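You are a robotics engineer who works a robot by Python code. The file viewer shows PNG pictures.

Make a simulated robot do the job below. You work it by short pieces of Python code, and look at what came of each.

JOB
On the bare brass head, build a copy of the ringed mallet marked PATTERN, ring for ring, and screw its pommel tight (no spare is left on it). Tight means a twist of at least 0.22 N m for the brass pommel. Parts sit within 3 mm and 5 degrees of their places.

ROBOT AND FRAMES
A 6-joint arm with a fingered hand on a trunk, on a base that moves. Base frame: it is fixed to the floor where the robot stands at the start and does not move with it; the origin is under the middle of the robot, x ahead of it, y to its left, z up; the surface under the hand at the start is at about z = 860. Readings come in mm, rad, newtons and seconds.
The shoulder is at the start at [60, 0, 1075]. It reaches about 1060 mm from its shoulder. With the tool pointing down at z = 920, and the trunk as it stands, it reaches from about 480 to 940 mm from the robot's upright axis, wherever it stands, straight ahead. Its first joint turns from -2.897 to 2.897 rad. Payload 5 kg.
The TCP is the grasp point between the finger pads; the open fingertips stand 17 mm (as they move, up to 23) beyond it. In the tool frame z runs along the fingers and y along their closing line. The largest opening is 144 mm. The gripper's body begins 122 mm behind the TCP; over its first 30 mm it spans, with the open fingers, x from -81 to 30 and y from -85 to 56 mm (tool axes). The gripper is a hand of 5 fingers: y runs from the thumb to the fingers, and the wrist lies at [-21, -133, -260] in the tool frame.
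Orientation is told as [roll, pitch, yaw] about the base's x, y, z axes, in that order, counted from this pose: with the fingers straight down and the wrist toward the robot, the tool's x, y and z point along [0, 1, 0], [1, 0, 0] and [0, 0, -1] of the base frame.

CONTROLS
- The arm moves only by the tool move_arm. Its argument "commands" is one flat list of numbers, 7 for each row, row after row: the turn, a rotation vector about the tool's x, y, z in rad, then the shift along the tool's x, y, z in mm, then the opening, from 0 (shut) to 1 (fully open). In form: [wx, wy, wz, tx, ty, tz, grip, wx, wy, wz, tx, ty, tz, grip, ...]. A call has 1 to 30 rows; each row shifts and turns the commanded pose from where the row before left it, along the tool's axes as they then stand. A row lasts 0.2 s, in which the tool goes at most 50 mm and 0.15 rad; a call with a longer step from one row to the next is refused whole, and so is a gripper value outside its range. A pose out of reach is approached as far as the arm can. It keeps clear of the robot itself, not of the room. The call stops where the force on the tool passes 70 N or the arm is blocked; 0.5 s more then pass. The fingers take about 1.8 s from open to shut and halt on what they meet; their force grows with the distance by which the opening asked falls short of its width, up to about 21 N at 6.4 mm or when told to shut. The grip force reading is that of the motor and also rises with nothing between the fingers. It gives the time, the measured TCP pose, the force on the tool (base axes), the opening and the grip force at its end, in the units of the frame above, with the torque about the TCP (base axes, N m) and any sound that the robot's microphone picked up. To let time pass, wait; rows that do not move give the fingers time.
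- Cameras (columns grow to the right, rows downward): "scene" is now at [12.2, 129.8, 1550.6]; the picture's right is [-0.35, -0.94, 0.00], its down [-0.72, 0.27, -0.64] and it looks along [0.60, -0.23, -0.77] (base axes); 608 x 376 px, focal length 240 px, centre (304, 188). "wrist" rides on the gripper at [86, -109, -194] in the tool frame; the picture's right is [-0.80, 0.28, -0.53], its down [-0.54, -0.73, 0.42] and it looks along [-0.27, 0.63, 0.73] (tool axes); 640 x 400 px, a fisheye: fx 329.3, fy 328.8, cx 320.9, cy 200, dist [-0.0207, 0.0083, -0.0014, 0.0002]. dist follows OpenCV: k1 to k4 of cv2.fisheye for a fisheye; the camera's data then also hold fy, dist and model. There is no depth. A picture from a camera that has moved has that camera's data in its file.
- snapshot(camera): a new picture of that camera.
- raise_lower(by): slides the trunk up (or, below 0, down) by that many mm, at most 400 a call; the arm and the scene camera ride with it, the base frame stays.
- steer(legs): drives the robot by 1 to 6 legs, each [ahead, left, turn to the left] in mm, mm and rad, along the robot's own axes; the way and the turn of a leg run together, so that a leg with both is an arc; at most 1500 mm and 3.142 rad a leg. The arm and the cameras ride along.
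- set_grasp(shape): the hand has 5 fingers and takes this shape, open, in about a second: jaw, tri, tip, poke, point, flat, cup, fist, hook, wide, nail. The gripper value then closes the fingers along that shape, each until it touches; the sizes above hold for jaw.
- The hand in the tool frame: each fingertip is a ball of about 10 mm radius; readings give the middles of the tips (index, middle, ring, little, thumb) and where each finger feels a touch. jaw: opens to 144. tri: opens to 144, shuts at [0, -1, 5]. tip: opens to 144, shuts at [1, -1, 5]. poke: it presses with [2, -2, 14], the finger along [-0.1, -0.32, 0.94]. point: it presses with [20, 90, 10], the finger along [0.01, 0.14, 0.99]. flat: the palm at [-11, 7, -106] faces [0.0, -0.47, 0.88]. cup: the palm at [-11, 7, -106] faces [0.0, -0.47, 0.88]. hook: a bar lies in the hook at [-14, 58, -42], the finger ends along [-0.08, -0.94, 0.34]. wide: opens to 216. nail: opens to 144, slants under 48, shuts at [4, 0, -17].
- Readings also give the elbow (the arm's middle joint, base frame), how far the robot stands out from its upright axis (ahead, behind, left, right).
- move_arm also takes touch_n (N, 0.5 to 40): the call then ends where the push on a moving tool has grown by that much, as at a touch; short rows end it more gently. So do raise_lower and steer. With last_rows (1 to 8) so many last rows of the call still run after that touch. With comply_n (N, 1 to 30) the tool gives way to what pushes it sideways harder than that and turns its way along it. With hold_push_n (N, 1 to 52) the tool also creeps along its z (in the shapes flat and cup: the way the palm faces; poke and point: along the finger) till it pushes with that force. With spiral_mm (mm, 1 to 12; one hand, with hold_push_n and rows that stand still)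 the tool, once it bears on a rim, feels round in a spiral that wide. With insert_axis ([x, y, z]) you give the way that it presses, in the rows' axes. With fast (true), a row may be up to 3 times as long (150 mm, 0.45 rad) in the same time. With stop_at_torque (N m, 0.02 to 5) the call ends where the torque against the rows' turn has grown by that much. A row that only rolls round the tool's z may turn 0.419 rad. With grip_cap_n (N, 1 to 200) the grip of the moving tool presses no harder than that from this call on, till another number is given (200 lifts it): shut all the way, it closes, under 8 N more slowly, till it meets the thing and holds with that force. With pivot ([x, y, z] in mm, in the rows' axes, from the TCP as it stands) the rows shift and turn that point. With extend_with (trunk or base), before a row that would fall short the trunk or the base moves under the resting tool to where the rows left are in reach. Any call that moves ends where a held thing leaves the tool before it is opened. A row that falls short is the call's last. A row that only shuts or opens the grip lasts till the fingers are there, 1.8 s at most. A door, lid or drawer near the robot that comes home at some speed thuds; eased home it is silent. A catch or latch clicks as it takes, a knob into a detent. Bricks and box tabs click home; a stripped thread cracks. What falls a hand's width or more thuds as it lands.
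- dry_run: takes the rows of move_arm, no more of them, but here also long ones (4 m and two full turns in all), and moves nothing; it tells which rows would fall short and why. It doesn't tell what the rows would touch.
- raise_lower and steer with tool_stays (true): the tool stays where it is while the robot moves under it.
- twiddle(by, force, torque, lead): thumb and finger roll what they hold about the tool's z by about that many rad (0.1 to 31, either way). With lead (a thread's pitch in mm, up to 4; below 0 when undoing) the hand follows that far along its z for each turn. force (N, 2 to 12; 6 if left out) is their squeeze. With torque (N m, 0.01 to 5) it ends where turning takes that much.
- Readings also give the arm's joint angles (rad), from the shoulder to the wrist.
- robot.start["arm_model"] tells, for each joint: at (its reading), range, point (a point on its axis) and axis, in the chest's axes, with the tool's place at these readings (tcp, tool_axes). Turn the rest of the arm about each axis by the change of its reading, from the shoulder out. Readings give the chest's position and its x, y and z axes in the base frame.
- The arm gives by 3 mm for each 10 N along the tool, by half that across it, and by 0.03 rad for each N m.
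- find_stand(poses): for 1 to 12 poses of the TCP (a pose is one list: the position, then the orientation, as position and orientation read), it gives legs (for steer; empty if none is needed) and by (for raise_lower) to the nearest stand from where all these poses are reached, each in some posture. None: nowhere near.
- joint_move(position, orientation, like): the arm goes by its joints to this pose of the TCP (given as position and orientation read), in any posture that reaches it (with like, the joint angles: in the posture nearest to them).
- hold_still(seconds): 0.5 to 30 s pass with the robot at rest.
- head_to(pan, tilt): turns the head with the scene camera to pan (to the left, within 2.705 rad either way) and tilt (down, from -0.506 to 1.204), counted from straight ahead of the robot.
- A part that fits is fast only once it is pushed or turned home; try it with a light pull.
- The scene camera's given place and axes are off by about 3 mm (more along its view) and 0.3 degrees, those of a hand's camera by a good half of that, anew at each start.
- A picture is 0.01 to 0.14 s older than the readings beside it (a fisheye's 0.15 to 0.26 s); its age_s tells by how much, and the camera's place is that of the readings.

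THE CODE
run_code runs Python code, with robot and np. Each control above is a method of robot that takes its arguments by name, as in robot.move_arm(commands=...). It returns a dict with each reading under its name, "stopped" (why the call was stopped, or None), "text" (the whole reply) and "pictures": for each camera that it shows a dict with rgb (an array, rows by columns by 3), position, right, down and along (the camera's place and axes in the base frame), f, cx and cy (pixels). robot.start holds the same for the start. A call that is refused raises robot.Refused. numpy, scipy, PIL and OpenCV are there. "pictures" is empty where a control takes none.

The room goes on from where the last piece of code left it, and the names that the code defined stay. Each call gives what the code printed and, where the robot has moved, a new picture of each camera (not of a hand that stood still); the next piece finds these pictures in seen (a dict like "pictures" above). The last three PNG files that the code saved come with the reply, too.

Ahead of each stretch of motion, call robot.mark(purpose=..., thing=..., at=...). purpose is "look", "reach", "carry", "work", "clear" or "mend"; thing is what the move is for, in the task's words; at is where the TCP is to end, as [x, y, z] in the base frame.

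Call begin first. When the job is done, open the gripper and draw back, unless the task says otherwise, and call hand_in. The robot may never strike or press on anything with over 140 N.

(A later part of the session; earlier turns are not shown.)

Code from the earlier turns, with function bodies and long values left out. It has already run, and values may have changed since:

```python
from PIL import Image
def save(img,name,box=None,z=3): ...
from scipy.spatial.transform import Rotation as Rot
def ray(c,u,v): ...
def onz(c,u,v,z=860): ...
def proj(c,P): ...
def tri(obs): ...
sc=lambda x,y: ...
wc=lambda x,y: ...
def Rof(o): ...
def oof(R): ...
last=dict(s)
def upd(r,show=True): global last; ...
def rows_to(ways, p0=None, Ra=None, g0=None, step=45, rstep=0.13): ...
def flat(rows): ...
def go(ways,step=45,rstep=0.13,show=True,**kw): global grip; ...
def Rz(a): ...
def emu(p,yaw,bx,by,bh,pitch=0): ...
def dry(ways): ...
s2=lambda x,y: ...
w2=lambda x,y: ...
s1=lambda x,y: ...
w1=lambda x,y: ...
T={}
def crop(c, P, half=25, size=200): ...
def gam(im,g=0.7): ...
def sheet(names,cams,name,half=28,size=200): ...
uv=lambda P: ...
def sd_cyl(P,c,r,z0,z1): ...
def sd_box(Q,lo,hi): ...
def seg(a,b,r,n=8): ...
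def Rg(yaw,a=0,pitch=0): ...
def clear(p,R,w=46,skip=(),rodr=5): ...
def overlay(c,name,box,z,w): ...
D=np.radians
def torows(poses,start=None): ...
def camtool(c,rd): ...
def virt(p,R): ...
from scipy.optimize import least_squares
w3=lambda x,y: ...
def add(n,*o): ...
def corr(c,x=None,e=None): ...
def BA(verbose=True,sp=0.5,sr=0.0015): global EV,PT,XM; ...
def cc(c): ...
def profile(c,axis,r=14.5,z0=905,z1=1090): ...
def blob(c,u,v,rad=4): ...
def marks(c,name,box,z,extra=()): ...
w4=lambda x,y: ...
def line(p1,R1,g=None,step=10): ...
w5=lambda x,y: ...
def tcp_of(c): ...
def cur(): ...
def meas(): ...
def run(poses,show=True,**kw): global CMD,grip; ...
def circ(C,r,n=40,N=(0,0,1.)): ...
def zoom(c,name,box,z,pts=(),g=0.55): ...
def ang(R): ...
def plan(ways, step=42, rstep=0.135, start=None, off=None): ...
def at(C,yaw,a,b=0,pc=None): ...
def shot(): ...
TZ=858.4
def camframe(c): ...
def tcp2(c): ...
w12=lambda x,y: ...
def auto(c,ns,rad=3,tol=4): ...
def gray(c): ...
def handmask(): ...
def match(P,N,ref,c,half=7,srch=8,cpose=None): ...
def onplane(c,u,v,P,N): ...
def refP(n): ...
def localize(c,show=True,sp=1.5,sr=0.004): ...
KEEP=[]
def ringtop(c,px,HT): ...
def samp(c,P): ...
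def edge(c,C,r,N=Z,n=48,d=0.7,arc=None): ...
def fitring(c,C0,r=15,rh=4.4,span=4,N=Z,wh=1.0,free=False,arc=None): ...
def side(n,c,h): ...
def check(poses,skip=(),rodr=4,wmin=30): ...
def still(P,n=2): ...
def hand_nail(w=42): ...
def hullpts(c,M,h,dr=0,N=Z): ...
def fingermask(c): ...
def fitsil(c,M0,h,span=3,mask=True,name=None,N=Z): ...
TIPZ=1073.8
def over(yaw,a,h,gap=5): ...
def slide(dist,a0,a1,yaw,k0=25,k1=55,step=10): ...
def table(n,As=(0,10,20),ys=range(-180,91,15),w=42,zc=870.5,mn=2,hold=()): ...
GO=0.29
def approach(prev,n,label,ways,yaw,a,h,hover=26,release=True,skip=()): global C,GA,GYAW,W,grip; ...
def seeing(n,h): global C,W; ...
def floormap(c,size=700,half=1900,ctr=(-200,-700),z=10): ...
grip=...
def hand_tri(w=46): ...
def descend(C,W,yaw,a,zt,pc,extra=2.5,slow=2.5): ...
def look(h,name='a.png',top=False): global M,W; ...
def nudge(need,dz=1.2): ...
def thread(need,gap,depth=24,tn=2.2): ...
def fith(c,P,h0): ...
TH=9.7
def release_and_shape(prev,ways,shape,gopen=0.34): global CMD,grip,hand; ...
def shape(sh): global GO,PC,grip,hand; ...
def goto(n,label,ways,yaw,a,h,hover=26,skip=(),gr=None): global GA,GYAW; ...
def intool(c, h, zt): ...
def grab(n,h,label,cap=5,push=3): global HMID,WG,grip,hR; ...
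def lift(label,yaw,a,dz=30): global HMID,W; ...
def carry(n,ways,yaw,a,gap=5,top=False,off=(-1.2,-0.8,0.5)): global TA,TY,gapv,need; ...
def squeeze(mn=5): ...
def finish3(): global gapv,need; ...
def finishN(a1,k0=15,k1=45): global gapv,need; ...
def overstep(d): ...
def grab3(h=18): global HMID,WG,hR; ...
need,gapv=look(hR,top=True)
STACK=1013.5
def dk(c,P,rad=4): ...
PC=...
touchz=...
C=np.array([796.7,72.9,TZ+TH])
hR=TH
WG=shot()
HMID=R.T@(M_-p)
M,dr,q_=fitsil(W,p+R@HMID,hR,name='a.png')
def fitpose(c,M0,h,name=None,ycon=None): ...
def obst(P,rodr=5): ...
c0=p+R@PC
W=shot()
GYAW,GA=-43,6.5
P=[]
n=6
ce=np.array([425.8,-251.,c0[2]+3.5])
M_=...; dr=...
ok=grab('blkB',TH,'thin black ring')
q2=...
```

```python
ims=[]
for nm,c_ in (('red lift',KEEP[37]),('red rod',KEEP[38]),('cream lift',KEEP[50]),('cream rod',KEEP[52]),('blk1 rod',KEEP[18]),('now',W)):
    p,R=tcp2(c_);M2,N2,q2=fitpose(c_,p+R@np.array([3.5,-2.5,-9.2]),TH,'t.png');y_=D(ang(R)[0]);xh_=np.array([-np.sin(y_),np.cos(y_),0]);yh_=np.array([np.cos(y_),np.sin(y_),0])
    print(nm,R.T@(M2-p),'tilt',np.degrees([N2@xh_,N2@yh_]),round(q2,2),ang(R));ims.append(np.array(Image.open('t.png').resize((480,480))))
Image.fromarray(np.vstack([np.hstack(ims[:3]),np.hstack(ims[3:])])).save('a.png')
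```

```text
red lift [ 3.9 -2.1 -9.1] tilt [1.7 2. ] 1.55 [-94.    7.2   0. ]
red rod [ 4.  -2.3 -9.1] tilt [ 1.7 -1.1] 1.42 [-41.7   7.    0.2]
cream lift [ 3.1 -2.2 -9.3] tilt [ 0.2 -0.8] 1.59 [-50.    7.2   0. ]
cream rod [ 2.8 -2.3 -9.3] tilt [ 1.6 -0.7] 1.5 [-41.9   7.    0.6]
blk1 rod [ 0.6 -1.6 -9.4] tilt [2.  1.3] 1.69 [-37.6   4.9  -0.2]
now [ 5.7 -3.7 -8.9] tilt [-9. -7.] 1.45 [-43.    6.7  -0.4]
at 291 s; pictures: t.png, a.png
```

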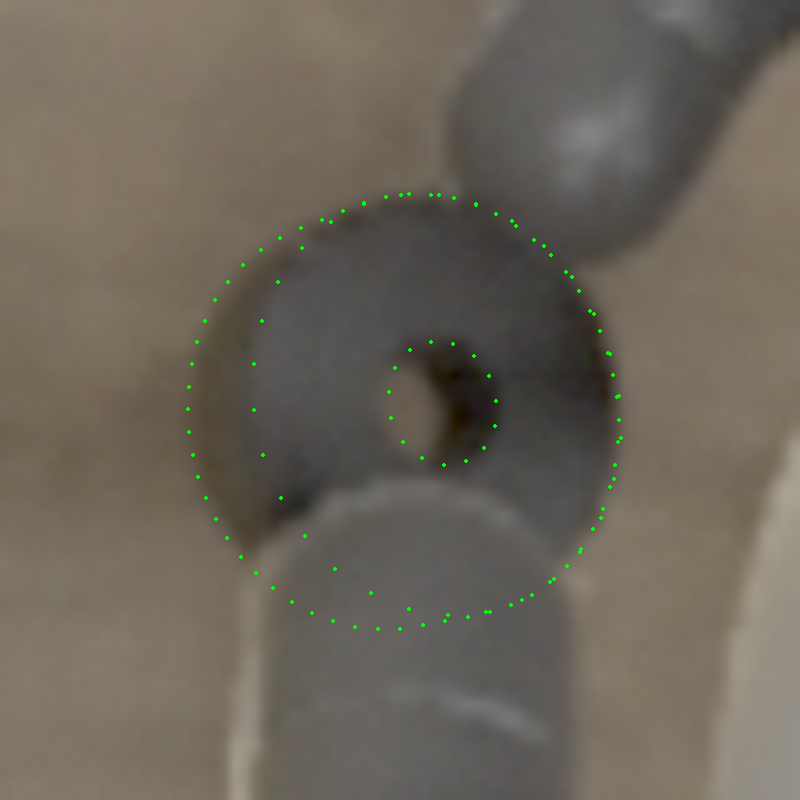

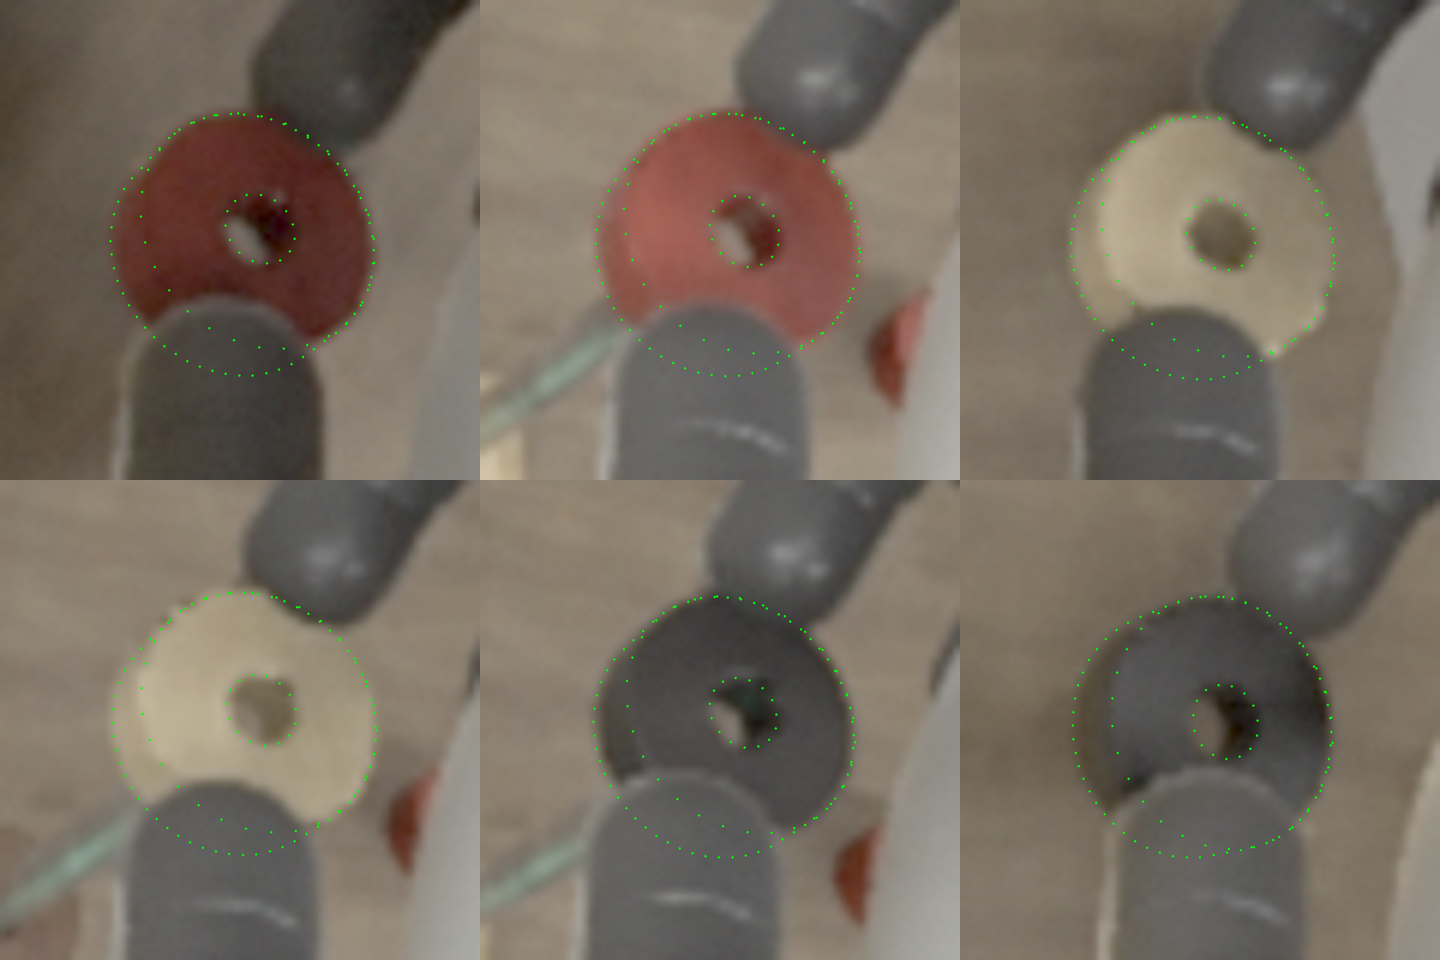

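```python
print(tcp2(KEEP[-2])[0],tcp2(KEEP[-3])[0])
GB=0.
_Rg0=Rg;_ang0=ang
def Rg(yaw,a=0,pitch=0): return _Rg0(yaw,a,pitch+D(GB))
def ang(R): return np.array(_ang0(R))-[0,0,GB]
GB=-1.5;GA=3
robot.mark(purpose='mend',thing='thin black ring: deeper pinch',at=[426.,-252.,853.])
p,R=cur();c0=p+R@PC;Q=Rg(D(GYAW),D(GA));q=c0-Q@PC
z0=p[2]
P=[(np.r_[q[:2],z0-k],Q,0.) for k in (8,15,20,22.5,24,25.3,26.6,27.9,29)]
P[0]=((p+q)/2-[0,0,8],Rg(D(GYAW),D(5),D(0.7)),0.)
check(P,skip=('_blkB',),wmin=23)
r=run(P,touch_n=2)
p,R=cur();r=run([(p,R,GO)])
W=shot();EV[id(W)]=np.zeros(6);KEEP.append(W);p,R=tcp2(W)
C,q_=fitring(W,np.r_[(p+R@PC)[:2],TZ+TH],rh=4.1,span=5);M_,dr,q2=fitsil(W,np.r_[C[:2],TZ+TH/2],TH,span=3,name='b.png');print(C,M_,'tips',p+R@PC)
```

```text
[ 427.2 -252.2  853.2] [ 427.4 -253.   854. ]
9 rows 27y2 27y2 27y2 27y2 26y2 26y2 26y2 25y2 25y2 | would fall short: row 1 (row 1: the arm can't take that pose from this posture; short by 5.0 mm and 0.017 rad; another posture of the arm reaches the last pose; with extend_with the robot looks for a place from which the rows are in reach)
t 292.1 stop: None | pos [427.2, -251.7, 880.1] aim [ 425.3 -253.3  855.2] ang [-42.7   6.2   1. ] F [-0.4, 0.5, 1.4] M [-0.01, -0.04, -0.01] w 21.7 gf 4.9
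  tips [3.8, 18.7, -16.2] [2.2, -23.8, -18.2] ['touch: [[1.1, 11.4, -10.5], -, -, -, [4.0, -15.9, -7.9]]', "out of reach, approached as far as the arm can: row 1 (row 1: the arm can't take that pose from this posture; short by 5.0 mm and 0.017 rad)"]
t 293.7 stop: None | pos [427.3, -251.9, 880.2] aim [ 427.2 -251.7  880.1] ang [-42.8   6.2   1. ] F [0.5, -0.6, 0.0] M [-0.02, 0.02, -0.02] w 40.9 gf 0.0
  tips [3.5, 31.4, -15.9] [2.9, -32.2, -17.5] ['mean force: [-0.09, 0.01, -0.03]']
[ 422.7 -248.1  868.1] [ 426.4 -255.4  863.2] tips [ 427.  -250.6  896.9]
at 294 s; pictures: scene, wrist, b.png
```

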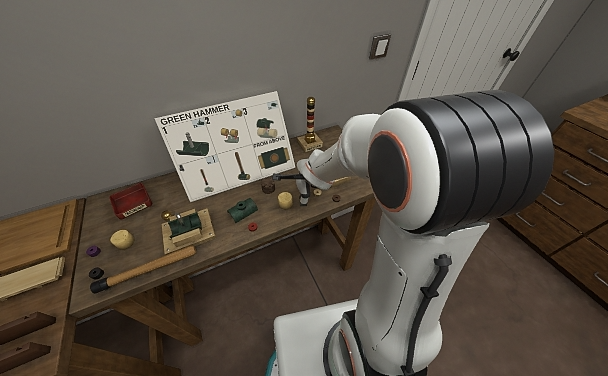

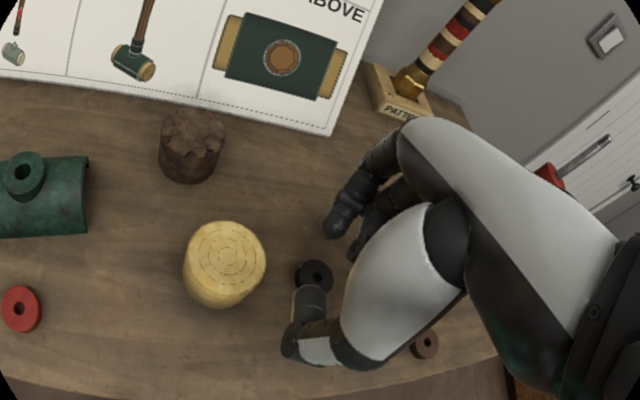

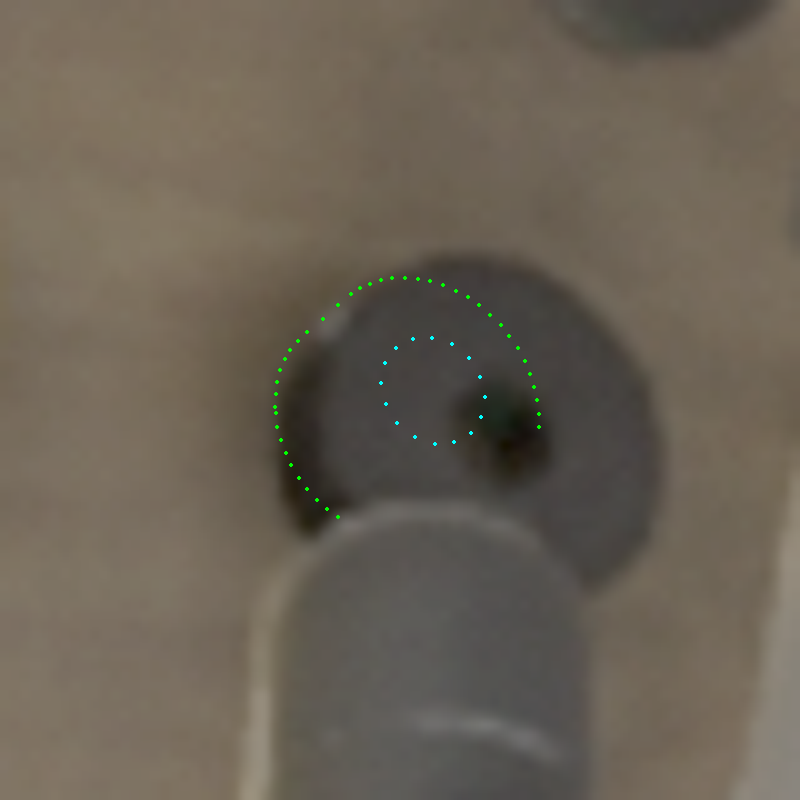

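```python
print(last['joint angles'],np.round(robot.start['arm_model']['range'],3).tolist())
C0=onz(cc(W),315,275,TZ+TH);C,q_=fitring(W,C0,rh=4.1,span=3);M_,dr,q2=fitsil(W,np.r_[C[:2],TZ+TH/2],TH,span=3,name='b.png');print(C0,C,M_,dr)
T['blkB']=np.r_[M_[:2],868.]
for y in (-48,-54,-60,-66):
    g=at([*M_[:2],0],y,3);g[2]=touchz(3)
    P=plan([(g[0],g[1],g[2]+14,y,3,0,GO),(g[0],g[1],g[2]-3,y,3,0,GO)],step=8)
    print(y,end=' ');check(P,skip=('_blkB',),wmin=42)
```

```text
[-0.028, 0.103, 0.0, 2.335, -0.817, 0.07, 1.014] [[-2.862, 2.862], [-1.466, 2.059], [0.0, 0.0], [0.035, 2.566], [-2.862, 2.862], [-2.862, 2.862], [-3.002, 3.002]]
[ 423.4 -258.8  868.1] [ 421.5 -259.2  868.1] [ 421.8 -259.4  863.2] -0.25
-48 5 rows 28y2 29_cre 25_cre 21_cre 18_cre | every row is in reach
-54 5 rows 27y2 26_cre 22_cre 19_cre 17_cre | every row is in reach
-60 6 rows 26y2 24y2 21_cre 18_cre 16_cre 16_cre | every row is in reach
-66 6 rows 25y2 21y2 16y2 15y2 11y2 10y2 | every row is in reach
at 294 s; pictures: scene, wrist, b.png
```

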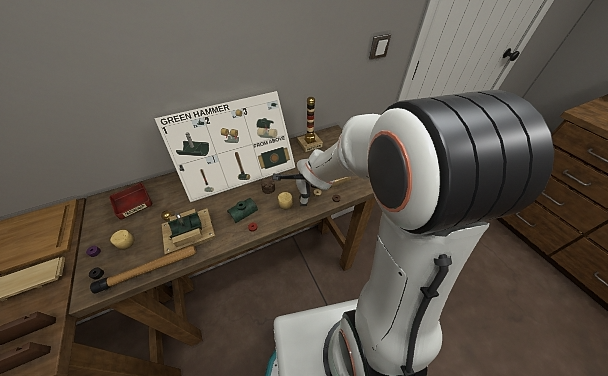

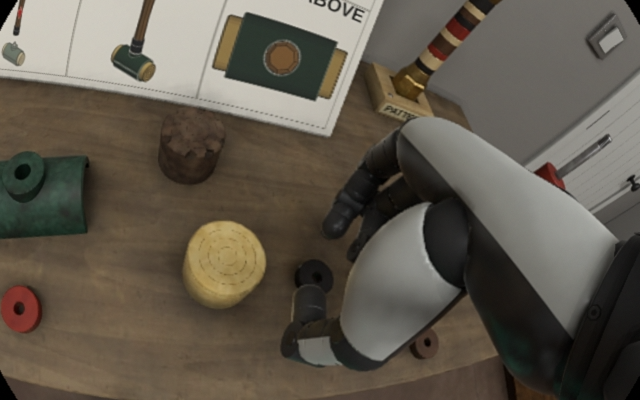

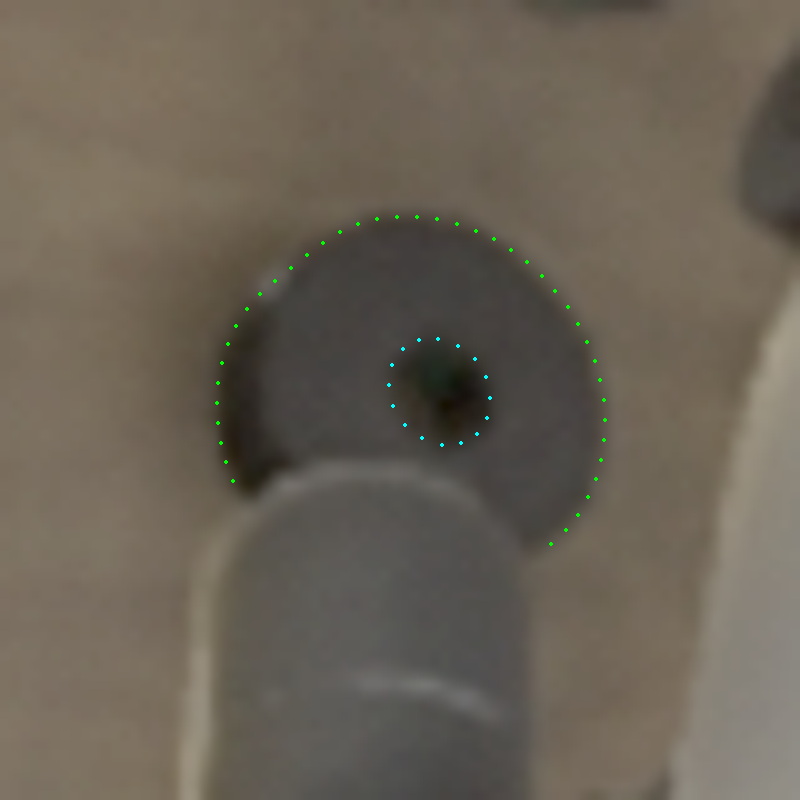

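```python
am=robot.start['arm_model'];print({k:am[k] for k in ('at','slides','tcp','tool_axes')});print(last['chest position'],last['chest axes'])
def fk(q):
    CA=np.array(last['chest axes'],float).reshape(3,3).T;cp=np.array(last['chest position'],float)
    p=np.array(am['tcp'],float);R=np.array(am['tool_axes'],float).reshape(3,3).T
    for i in range(len(q)-1,-1,-1):
        Ri=Rot.from_rotvec(np.array(am['axis'][i],float)*(q[i]-am['at'][i])).as_matrix();c_=np.array(am['point'][i],float);p=c_+Ri@(p-c_);R=Ri@R
    return cp+CA@p,CA@R
p_,R_=fk(last['joint angles']);print(p_,ang(R_),last['position'],ang(meas()[1]))
def ik(p,R,q0=None):
    q0=np.array(last['joint angles'] if q0 is None else q0,float);ix=[0,1,3,4,5,6]
    def f(x):
        q=q0.copy();q[ix]=x;a,A=fk(q);return np.r_[(a-p)/200,Rot.from_matrix(A.T@R).as_rotvec(),1e-3*(x-q0[ix])]
    so=least_squares(f,q0[ix]);q=q0.copy();q[ix]=so.x;return q,np.linalg.norm(so.fun[:6])
def ikpath(P,q0=None):
    out=[]
    for p,R,g in P:
        q0,e=ik(p,R,q0);out.append(q0)
    return np.array(out)
for y in (-43,-50,-56,-62):
    g=at([*M_[:2],0],y,3);g[2]=touchz(3)
    P=plan([(g[0],g[1],g[2]+14,y,3,0,GO),(g[0],g[1],g[2],y,3,0,GO)],step=8)
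    print(y,ikpath(P)[:,4:].round(2).tolist())
```

```text
{'at': [-0.63076, -0.30997, 0.0, 2.0169, -0.75206, 1.10008, 0.51103], 'slides': [False, False, False, False, False, False, False], 'tcp': [468.5, 221.8, 72.2], 'tool_axes': [[-0.0004, 1.0, 0.0013], [1.0, 0.0004, 0.0], [0.0, 0.0013, -1.0]]}
[-77.4, 24.7, 1075.3] [[0.8464, -0.5326, -0.0007], [0.5326, 0.8464, -0.0004], [0.0008, 0.0, 1.0]]
[ 425.  -251.9  880.5] [-42.7   6.2   1. ] [427.3, -251.9, 880.2] [-42.8   6.2   1. ]
-43 [[-1.21, 0.09, 1.39], [-1.48, 0.11, 1.63], [-1.68, 0.12, 1.84], [-1.88, 0.12, 2.03], [-1.97, 0.13, 2.12]]
-50 [[-1.33, 0.15, 1.54], [-1.47, 0.22, 1.7], [-1.57, 0.24, 1.8], [-1.67, 0.24, 1.89], [-1.71, 0.24, 1.94]]
-56 [[-1.37, 0.2, 1.61], [-1.45, 0.32, 1.73], [-1.51, 0.34, 1.8], [-1.57, 0.34, 1.87], [-1.61, 0.34, 1.9]]
-62 [[-1.32, 0.19, 1.57], [-1.4, 0.32, 1.7], [-1.43, 0.43, 1.77], [-1.46, 0.44, 1.82], [-1.51, 0.44, 1.87], [-1.53, 0.43, 1.89]]
at 294 s; pictures: none, as the robot has not moved
```

```python
def grabN(n,h,cap=5,push=3.5):
    global WG,HMID,hR,grip,eN
    hR=h;zt=touchz(GA);P=descend(C,W,GYAW,GA,zt,PC,extra=4,slow=3)
    if not check(P,skip=('_'+n,),wmin=42): return False
    r=run(P,touch_n=2.5)
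    if not r['stopped']: print('no touch');return False
    WG=shot();EV[id(WG)]=np.zeros(6);KEEP.append(WG);m,Ct,p,R=intool(WG,h,zt)
    e=(Ct-(p+R@PC));xh=np.array([-np.sin(D(GYAW)),np.cos(D(GYAW)),0]);yh=np.array([np.cos(D(GYAW)),np.sin(D(GYAW)),0])
    print('touch z',r['position'][2],round(p[2],1),'ring in tool',m,'ex',round(e@xh,1),'ey',round(e@yh,1))
    p,R=cur()
    if abs(e@xh)>1.0 or abs(e@yh)>2.5:
        d=(e@xh)*xh*0.9+(e@yh)*yh*0.7;run([(p+d+[0,0,0.6],R,grip),(p+d,R,grip)],show=False);p,R=cur()
    r=run([(p,R,grip)]*4+[(p,R,0.0)],grip_cap_n=cap,hold_push_n=push)
    WG=shot();EV[id(WG)]=np.zeros(6);KEEP.append(WG);HMID,Ct,p,R=intool(WG,h,tcp2(WG)[0][2]);print('HMID',HMID,'z',p[2],'ang',ang(R))
    zoom(WG,'b.png',(265,215,365,315),8,np.vstack([circ(Ct,15),circ(Ct,4.2,16)]))
    return r['gripper_force']>2.5
GYAW,GA=-54,3
g=at([*M_[:2],0],GYAW,GA);g[2]=touchz(GA)
P=plan([(g[0],g[1],g[2]+21,GYAW+2,GA+1,0,GO),(g[0],g[1],g[2]+13,GYAW,GA,0,GO)],step=8,rstep=0.07,off=np.array([-1.2,0,1.]))
if check(P,skip=('_blkB',),wmin=42):
    r=run(still(P,2));print(last['joint angles'])
    if 'out of reach' not in r['text']:
        seeing('blkB',TH)
        ok=grabN('blkB',TH);print(ok)
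```

```text
4 rows 28y2 31_cre 25_cre 23_cre | every row is in reach
t 295.1 stop: None | pos [419.9, -264.3, 866.4] aim [ 419.4 -262.5  867.5] ang [-53.9   2.9  -0.3] F [0.3, -0.1, 0.3] M [-0.04, -0.03, 0.0] w 40.9 gf 0.1
  tips [3.5, 31.4, -15.9] [2.9, -32.2, -17.5] ['mean force: [0.26, -0.08, 0.02]']
[-0.11, 0.14, 0.0, 2.339, -1.545, 0.305, 1.805]
ring [ 421.2 -256.5  868.1] 2.64 map [ 421.8 -259.4  868. ] off [0.5 0.5 2.3]
7 rows 22_cre 22_cre 21_cre 21_cre 21_cre 21_cre 20_cre | every row is in reach
t 297.2 stop: stopped in row 7: the force on the tool changed by as much as was asked; the commanded pose now lies on the row's line, as far along as the tool got | pos [419.3, -260.2, 854.2] aim [ 420.4 -259.1  852.6] ang [-53.9   2.9  -0.2] F [0.2, -0.3, 0.8] M [-0.02, 0.01, -0.02] w 41.0 gf 0.1
  tips [3.5, 31.4, -15.9] [2.7, -32.2, -18.2] ['touch: [-, -, -, -, [-2.6, -24.1, -6.1]]', "stopped in row 7: the force on the tool changed by as much as was asked; the commanded pose now lies on the row's line, as far along as the tool got"]
touch z 854.2 854.6 ring in tool [ 4.3 -0.8 -9.6] ex 1.0 ey 0.7
t 298.7 stop: None | pos [419.5, -261.3, 853.9] aim [ 420.4 -259.1  854.2] ang [-53.9   2.9  -0.3] F [0.8, -0.3, 4.4] M [0.02, -0.05, -0.03] w 30.0 gf 0.1
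  tips [3.8, 22.2, -15.9] [3.3, -26.1, -17.9] ['mean force: [0.06, 0.41, 2.78]', 'touch: [[7.9, 16.7, -6.7], -, -, -, [1.2, -24.1, -9.8]]']
HMID [ 3.8  0.1 -9.2] z 853.9032323357582 ang [-53.9   3.   -0.3]
False
at 299 s; pictures: scene, wrist, a.png, b.png
```

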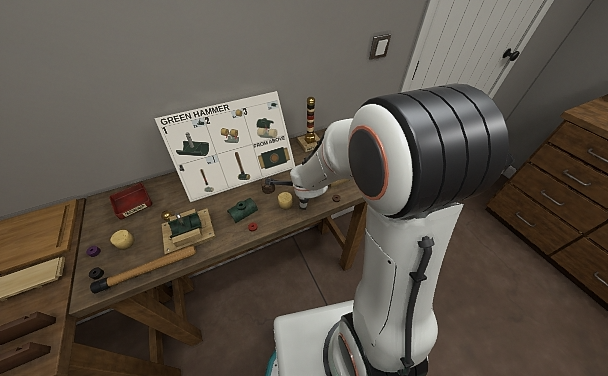

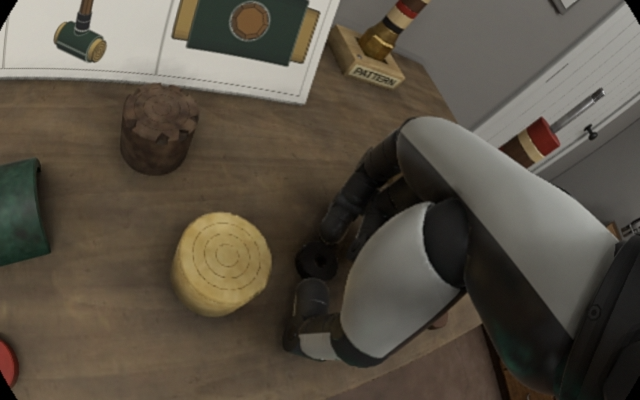

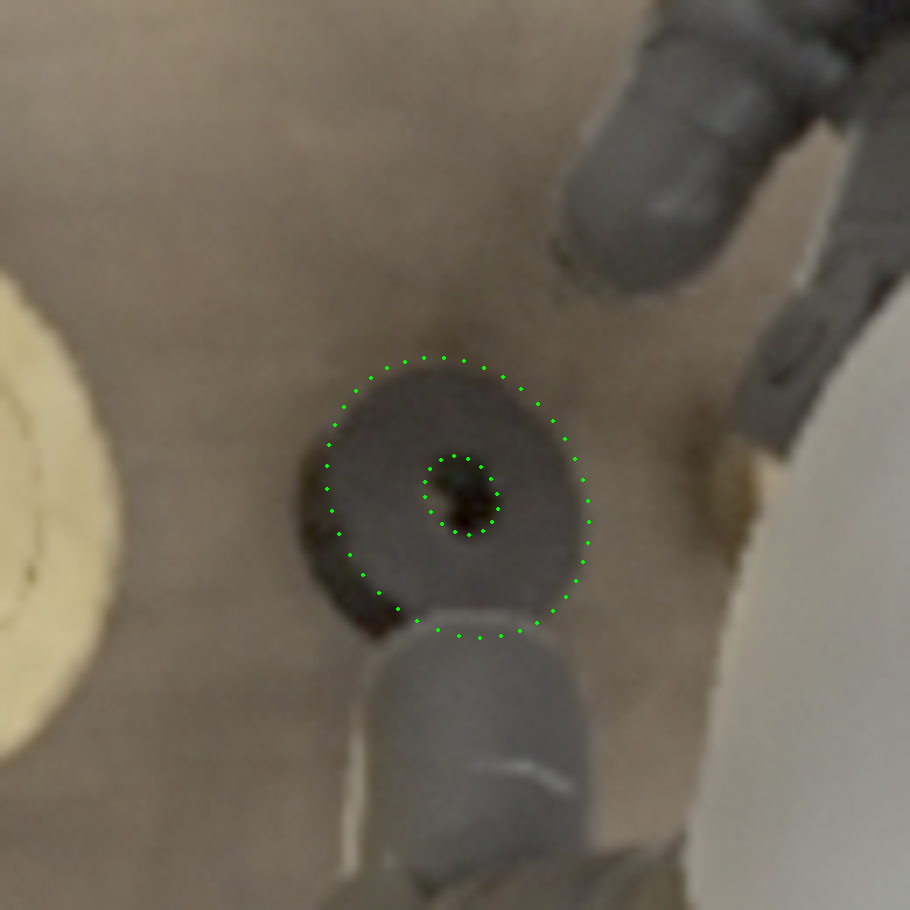

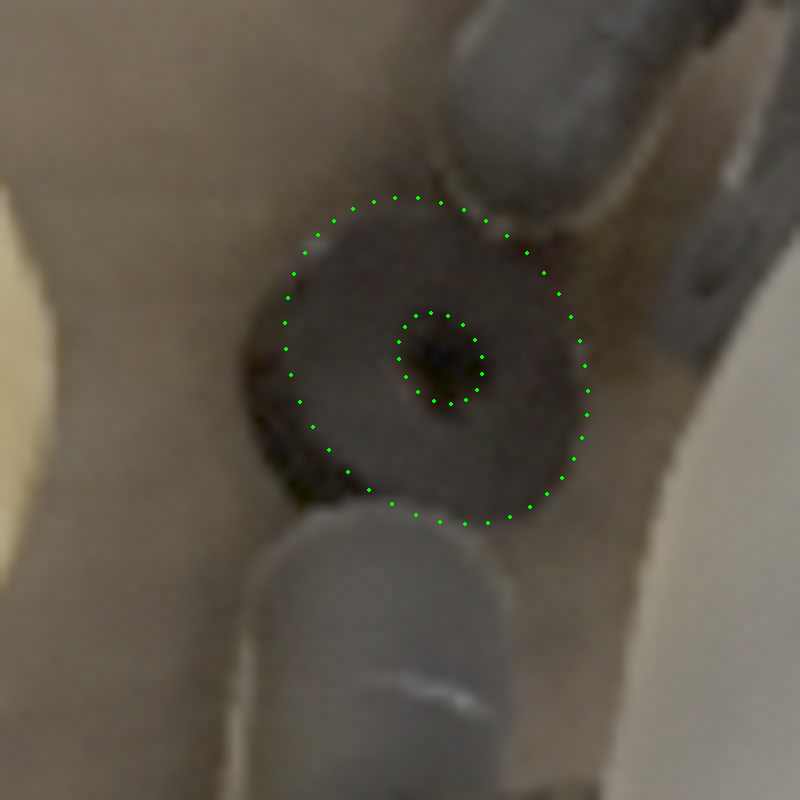

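```python
p,R=cur();r=run([(p,R,0.0)],grip_cap_n=5,hold_push_n=3.5)
WG=shot();EV[id(WG)]=np.zeros(6);KEEP.append(WG);HMID,Ct,p,R=intool(WG,TH,tcp2(WG)[0][2]);print('HMID',HMID,'z',p[2],'ang',ang(R))
M2,N2,q2=fitpose(WG,p+R@HMID,TH,'b.png');print(R.T@(M2-p),np.degrees(N2[:2]),q2)
```

```text
t 299.4 stop: None | pos [419.5, -260.5, 854.4] aim [ 419.5 -261.3  853.9] ang [-53.9   2.9  -0.2] F [-1.2, 0.4, 0.8] M [0.02, -0.01, -0.02] w 25.5 gf 2.7
  tips [4.0, 21.4, -16.3] [3.3, -26.1, -17.9] ['touch: [[6.0, 12.3, -15.3], -, -, -, [4.5, -17.9, -14.9]]']
HMID [ 3.8 -1.  -9.5] z 853.5574024851285 ang [-53.9   3.1  -0.3]
[ 3.7 -0.9 -9.5] [-4.5  4. ] 1.2148175499649514
at 299 s; pictures: scene, wrist, b.png
```

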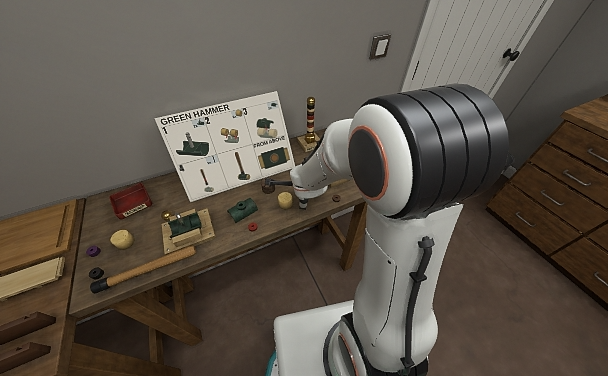

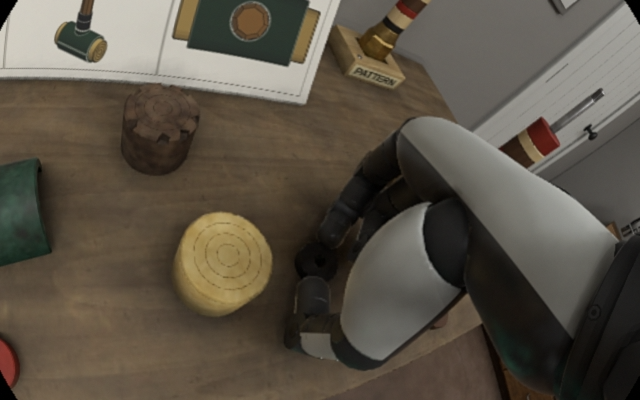

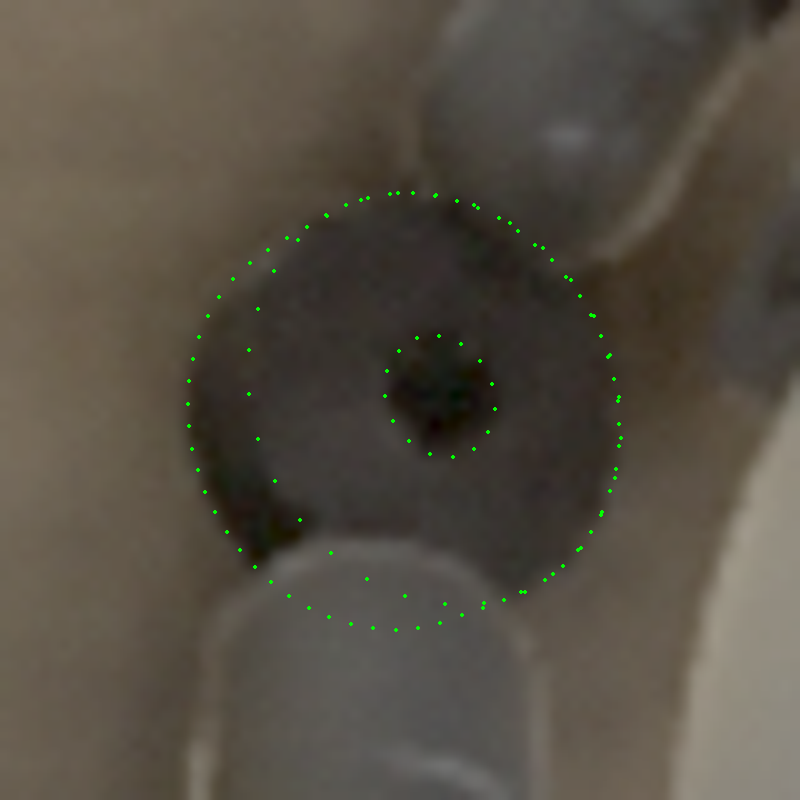

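```python
p,R=cur();Q=Rg(D(GYAW),D(GA))
robot.mark(purpose='carry',thing='thin black ring',at=[408,-418,float(STACK)])
P=[(p+[0,0,-0.8],Q,0.)]*2+[(p+[0,0,k],Q,0.) for k in (2,7,14,22,30)]
if check(P,skip=('_blkB',),wmin=23):
    r=run(P)
    W=shot();EV[id(W)]=np.zeros(6);KEEP.append(W);p,R=tcp2(W);M2,N2,q2=fitpose(W,p+R@HMID,TH,'b.png')
    xh=np.array([-np.sin(D(GYAW)),np.cos(D(GYAW)),0]);yh=np.array([np.cos(D(GYAW)),np.sin(D(GYAW)),0])
    print(R.T@(M2-p),np.degrees([N2@xh,N2@yh]),q2)
```

```text
7 rows 19_cre 19_cre 19_cre 19_cre 21_cre 25_cre 26y2 | every row is in reach
t 301.2 stop: None | pos [420.0, -261.0, 883.3] aim [ 419.5 -260.5  884.4] ang [-54.4   2.8  -0.4] F [0.7, 0.2, 0.1] M [-0.01, -0.03, 0.0] w 24.5 gf 2.8
  tips [4.0, 21.4, -16.3] [3.3, -26.1, -17.9] ['touch: [[4.2, 12.8, -16.1], -, -, -, [4.9, -17.3, -16.1]]']
[ 4.2 -2.  -9.6] [1.1 3.3] 1.4554677384260808
at 301 s; pictures: scene, wrist, b.png
```

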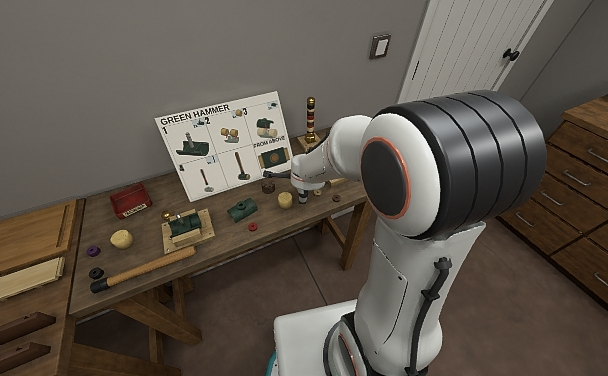

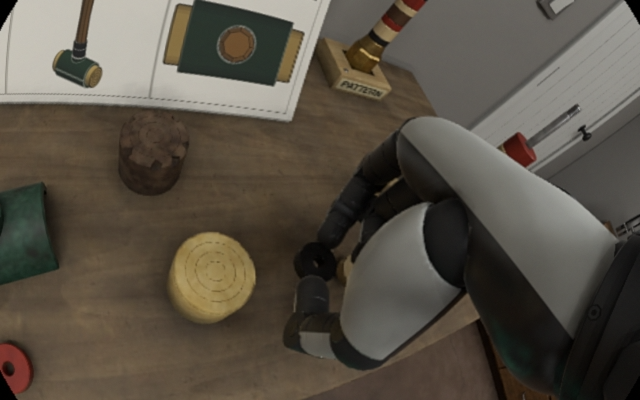

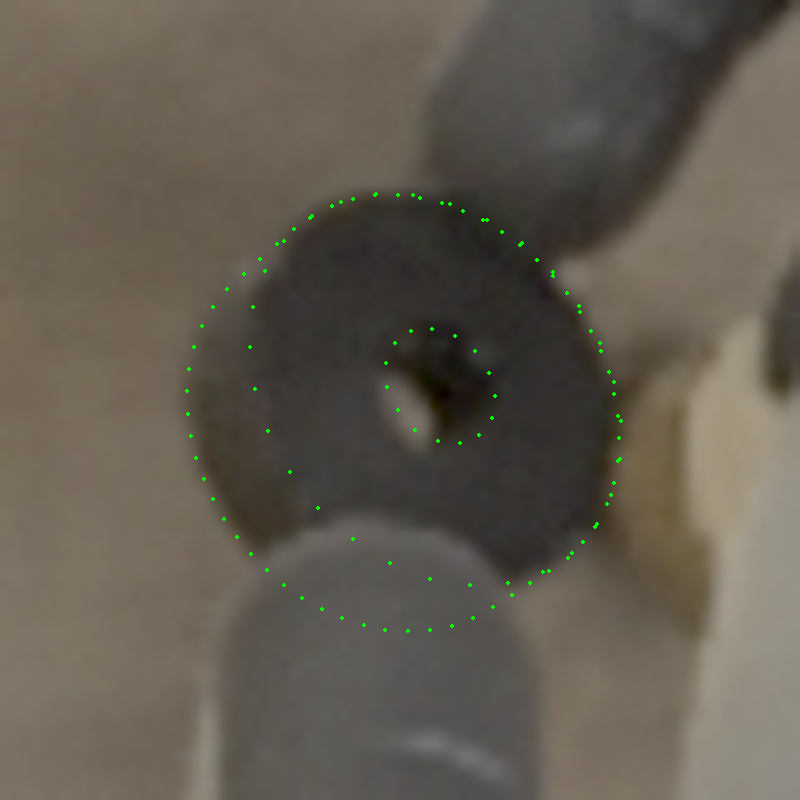

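```python
HMID=np.array([4.0,-1.7,-9.4]);hR=TH
e=over(-44,3,hR,5)
P=plan([(421,-270,960,-54,3,0,0),(418,-315,1055,-52,3,0,0),(412,-385,1096,-47,3,0,0),(e[0],e[1]+4,e[2]+14,-44,3,0,0),(e[0],e[1],e[2],-44,3,0,0)],step=36)
Qs=ikpath(P);print(Qs[:,4:].round(2).tolist());check(P,skip=('_blkB',),wmin=23)
```

```text
[[-1.08, 0.37, 1.29], [-0.88, 0.43, 1.05], [-0.75, 0.49, 0.85], [-0.63, 0.55, 0.67], [-0.53, 0.6, 0.49], [-0.42, 0.65, 0.31], [-0.31, 0.68, 0.11], [-0.19, 0.71, -0.1], [-0.05, 0.7, -0.31], [-0.02, 0.67, -0.32]]
10 rows 31y2 52y2 65rod 61rod 49rod 43rod 44rod 34rod 25rod 13rod | every row is in reach
at 301 s; pictures: scene, wrist
```

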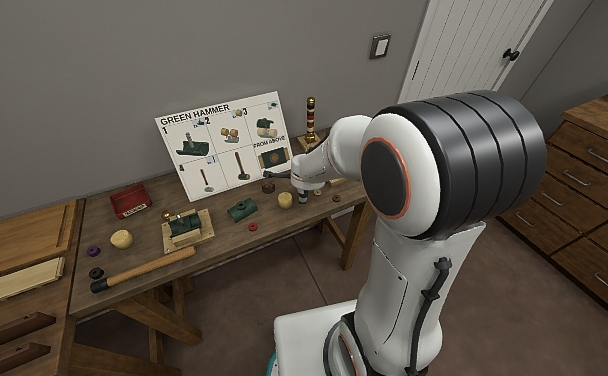

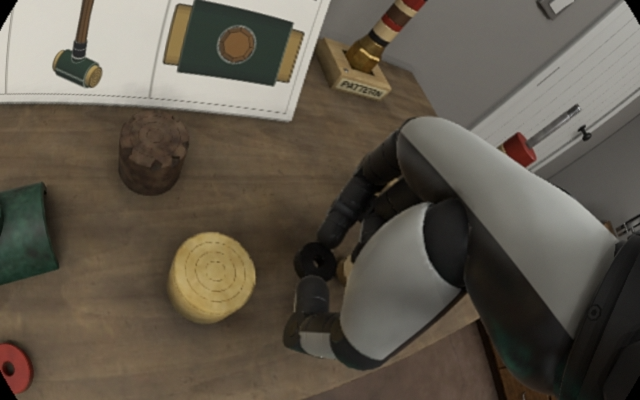

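```python
ok=carry('blkB',[(421,-272,960),(418,-315,1055),(412,-385,1096)] and [(421,-272,960,-54,3),(418,-315,1055,-51,3),(412,-385,1096,-45,3)],-42,3)
print(ok,last['gripper_force'],last['gripper_width'])
p,R=tcp2(W);M2,N2,q2=fitpose(W,M,TH,'b.png');print(M2,np.degrees(N2[:2]),q2)
```

```text
10 rows 32y2 57y2 62rod 55rod 45rod 43rod 37rod 27rod 17rod 14rod | every row is in reach
t 303.9 stop: None | pos [403.0, -423.2, 1073.8] aim [ 406.  -422.4 1074.6] ang [-42.3   3.    0. ] F [0.1, 0.2, 0.2] M [-0.02, -0.02, 0.0] w 23.8 gf 2.9
  tips [2.5, 20.8, -16.0] [3.3, -26.1, -17.9] ['mean force: [0.39, -0.07, -0.21]', 'touch: [[4.4, 13.5, -14.7], -, -, -, [3.6, -16.8, -16.1]]']
sil [ 406.5 -418.1 1081.6] -0.32 2.02 | top [ 406.4 -417.4 1081.6] 3.1 | tcp [ 405.6 -422.3 1072. ] ang [-42.17, 3.07, 0.3]
need [1.57, 0.39] gap 2.9 in hand [ 4.2 -2.  -9.4]
sil [ 407.7 -417.2 1082. ] -0.38 2.05 | top [ 407.5 -416.3 1082. ] 3.1 | tcp [ 406.8 -421.2 1072.4] ang [-42.21, 3.01, 0.19]
need [0.41, -0.53] gap 3.4 in hand [ 4.1 -1.8 -9.4]
True 3.0 24.0
[ 407.4 -416.8 1082. ] [ 0.9 -0.6] 1.811354284169665
at 305 s; pictures: scene, wrist, a.png, b.png
```

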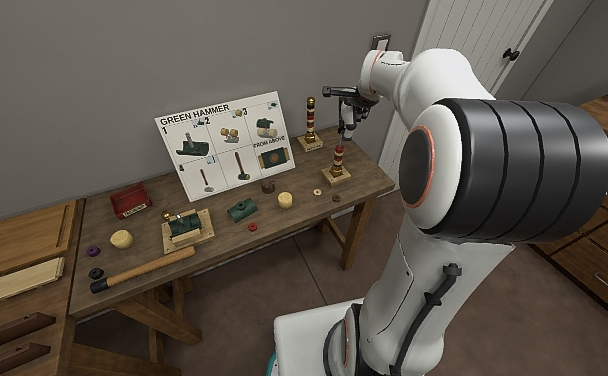

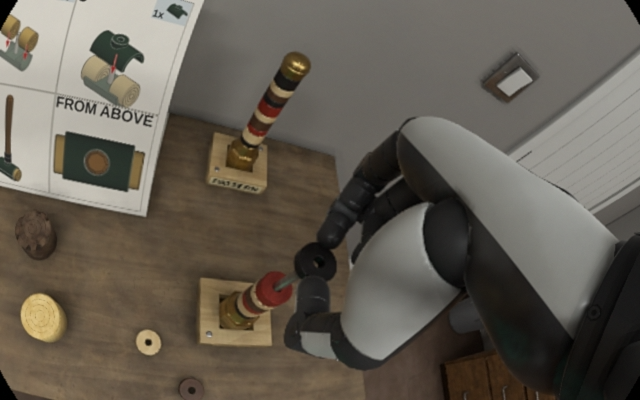

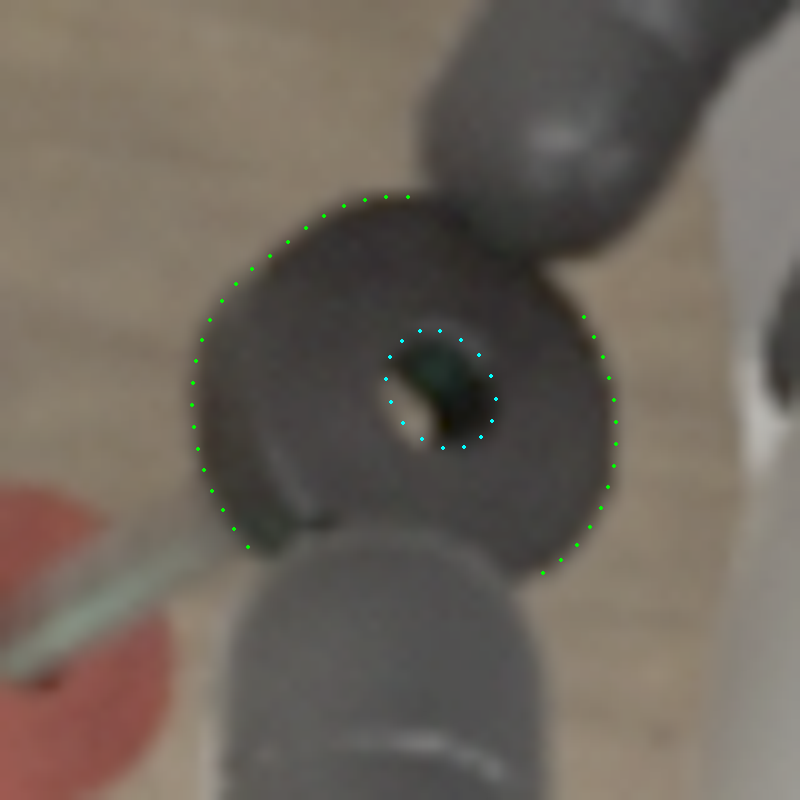

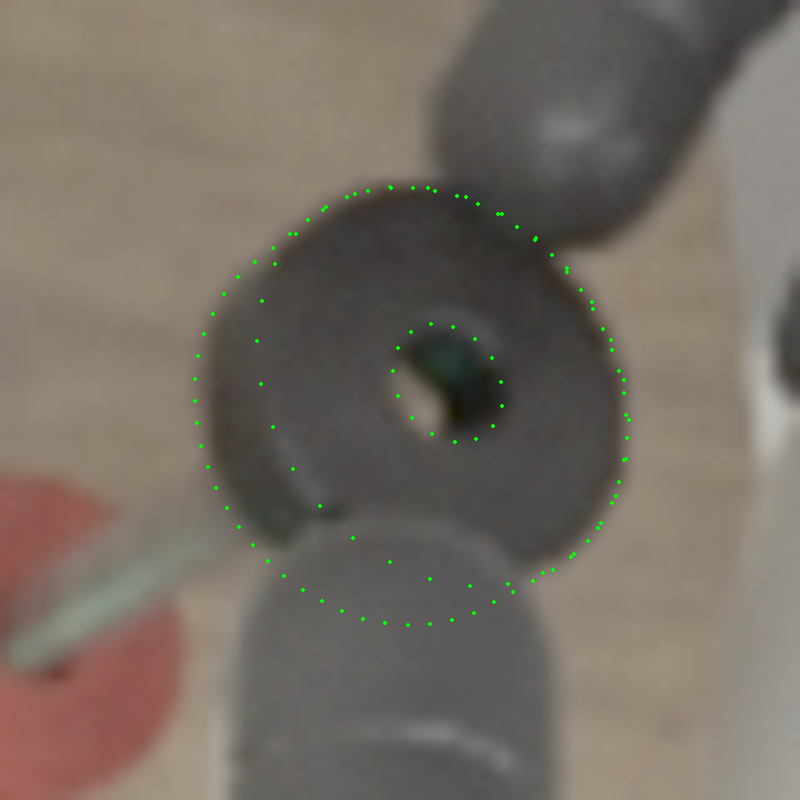

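```python
r=thread([0.45,-0.4],gapv,tn=2.2);need,gapv=look(hR)
```

```text
t 308.8 stop: None | pos [408.5, -423.6, 1047.0] aim [ 407.9 -422.5 1046.8] ang [-42.3   3.    0. ] F [-0.1, 0.6, 0.9] M [-0.04, 0.0, 0.0] w 24.0 gf 3.0
  tips [2.5, 20.8, -16.0] [3.3, -26.1, -17.9] ['touch: [[4.8, 13.1, -14.6], -, -, -, [4.6, -17.1, -15.5]]']
sil [ 409.9 -418.5 1056.4] -0.42 1.99 | top [ 409.9 -417.8 1056.4] 3.6 | tcp [ 409.2 -422.6 1046.9] ang [-42.2, 3.02, 0.36]
need [-1.81, 0.76] gap -22.2 in hand [ 4.1 -2.  -9.4]
at 309 s; pictures: scene, wrist, a.png
```

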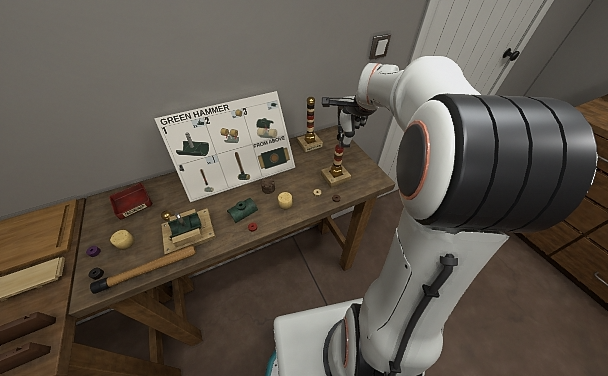

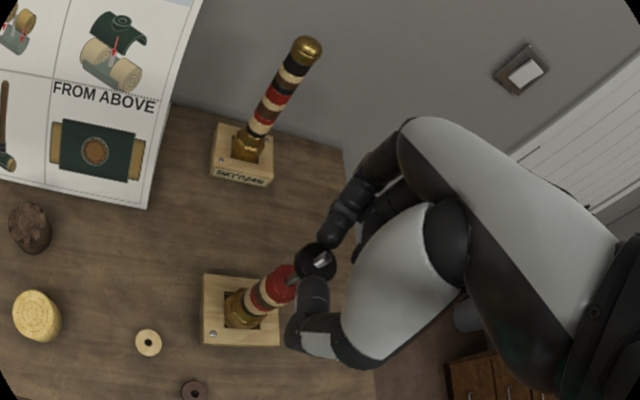

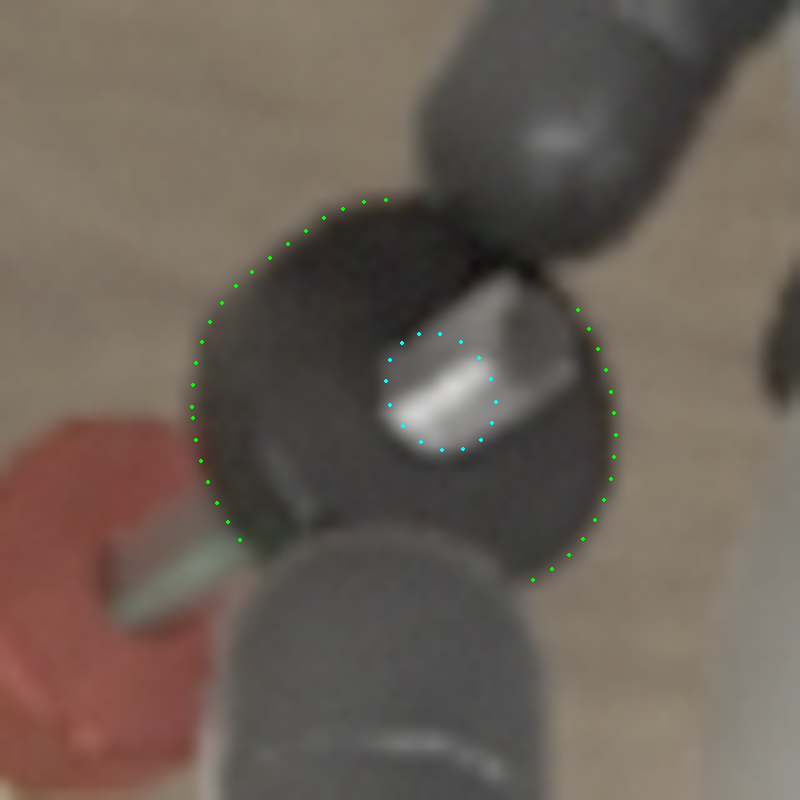

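```python
p,R=cur();dist=gapv+TIPZ-STACK+1.5;print(dist)
P=line(p+[-0.5,0.2,-dist],R,0.0,step=8)
if check(P,skip=('stack',),wmin=24,rodr=4):
    r=run(P,touch_n=3.5);need,gapv=look(hR);print('bottom',gapv+TIPZ)
```

```text
39.5843868036618
5 rows 7rod 7rod 6rod 6rod 6rod | every row is in reach
t 311.5 stop: None | pos [406.3, -424.2, 1006.7] aim [ 407.4 -422.3 1007.2] ang [-42.3   3.    0. ] F [-0.4, 0.0, 0.5] M [0.03, -0.01, 0.01] w 23.2 gf 2.7
  tips [3.8, 20.5, -15.9] [3.3, -26.1, -17.9] ['touch: [[6.7, 13.3, -16.4], -, -, -, [6.7, -17.0, -17.2]]']
sil [ 410.3 -420.1 1014.9] 0.09 1.71 | top [ 410.2 -419.7 1014.9] 2.5 | tcp [ 406.5 -423.8 1005.3] ang [-42.22, 3.08, 0.2]
need [-2.15, 2.38] gap -63.8 in hand [ 5.8  0.5 -9.3]
bottom 1010.0302440076201
at 312 s; pictures: scene, wrist, a.png
```

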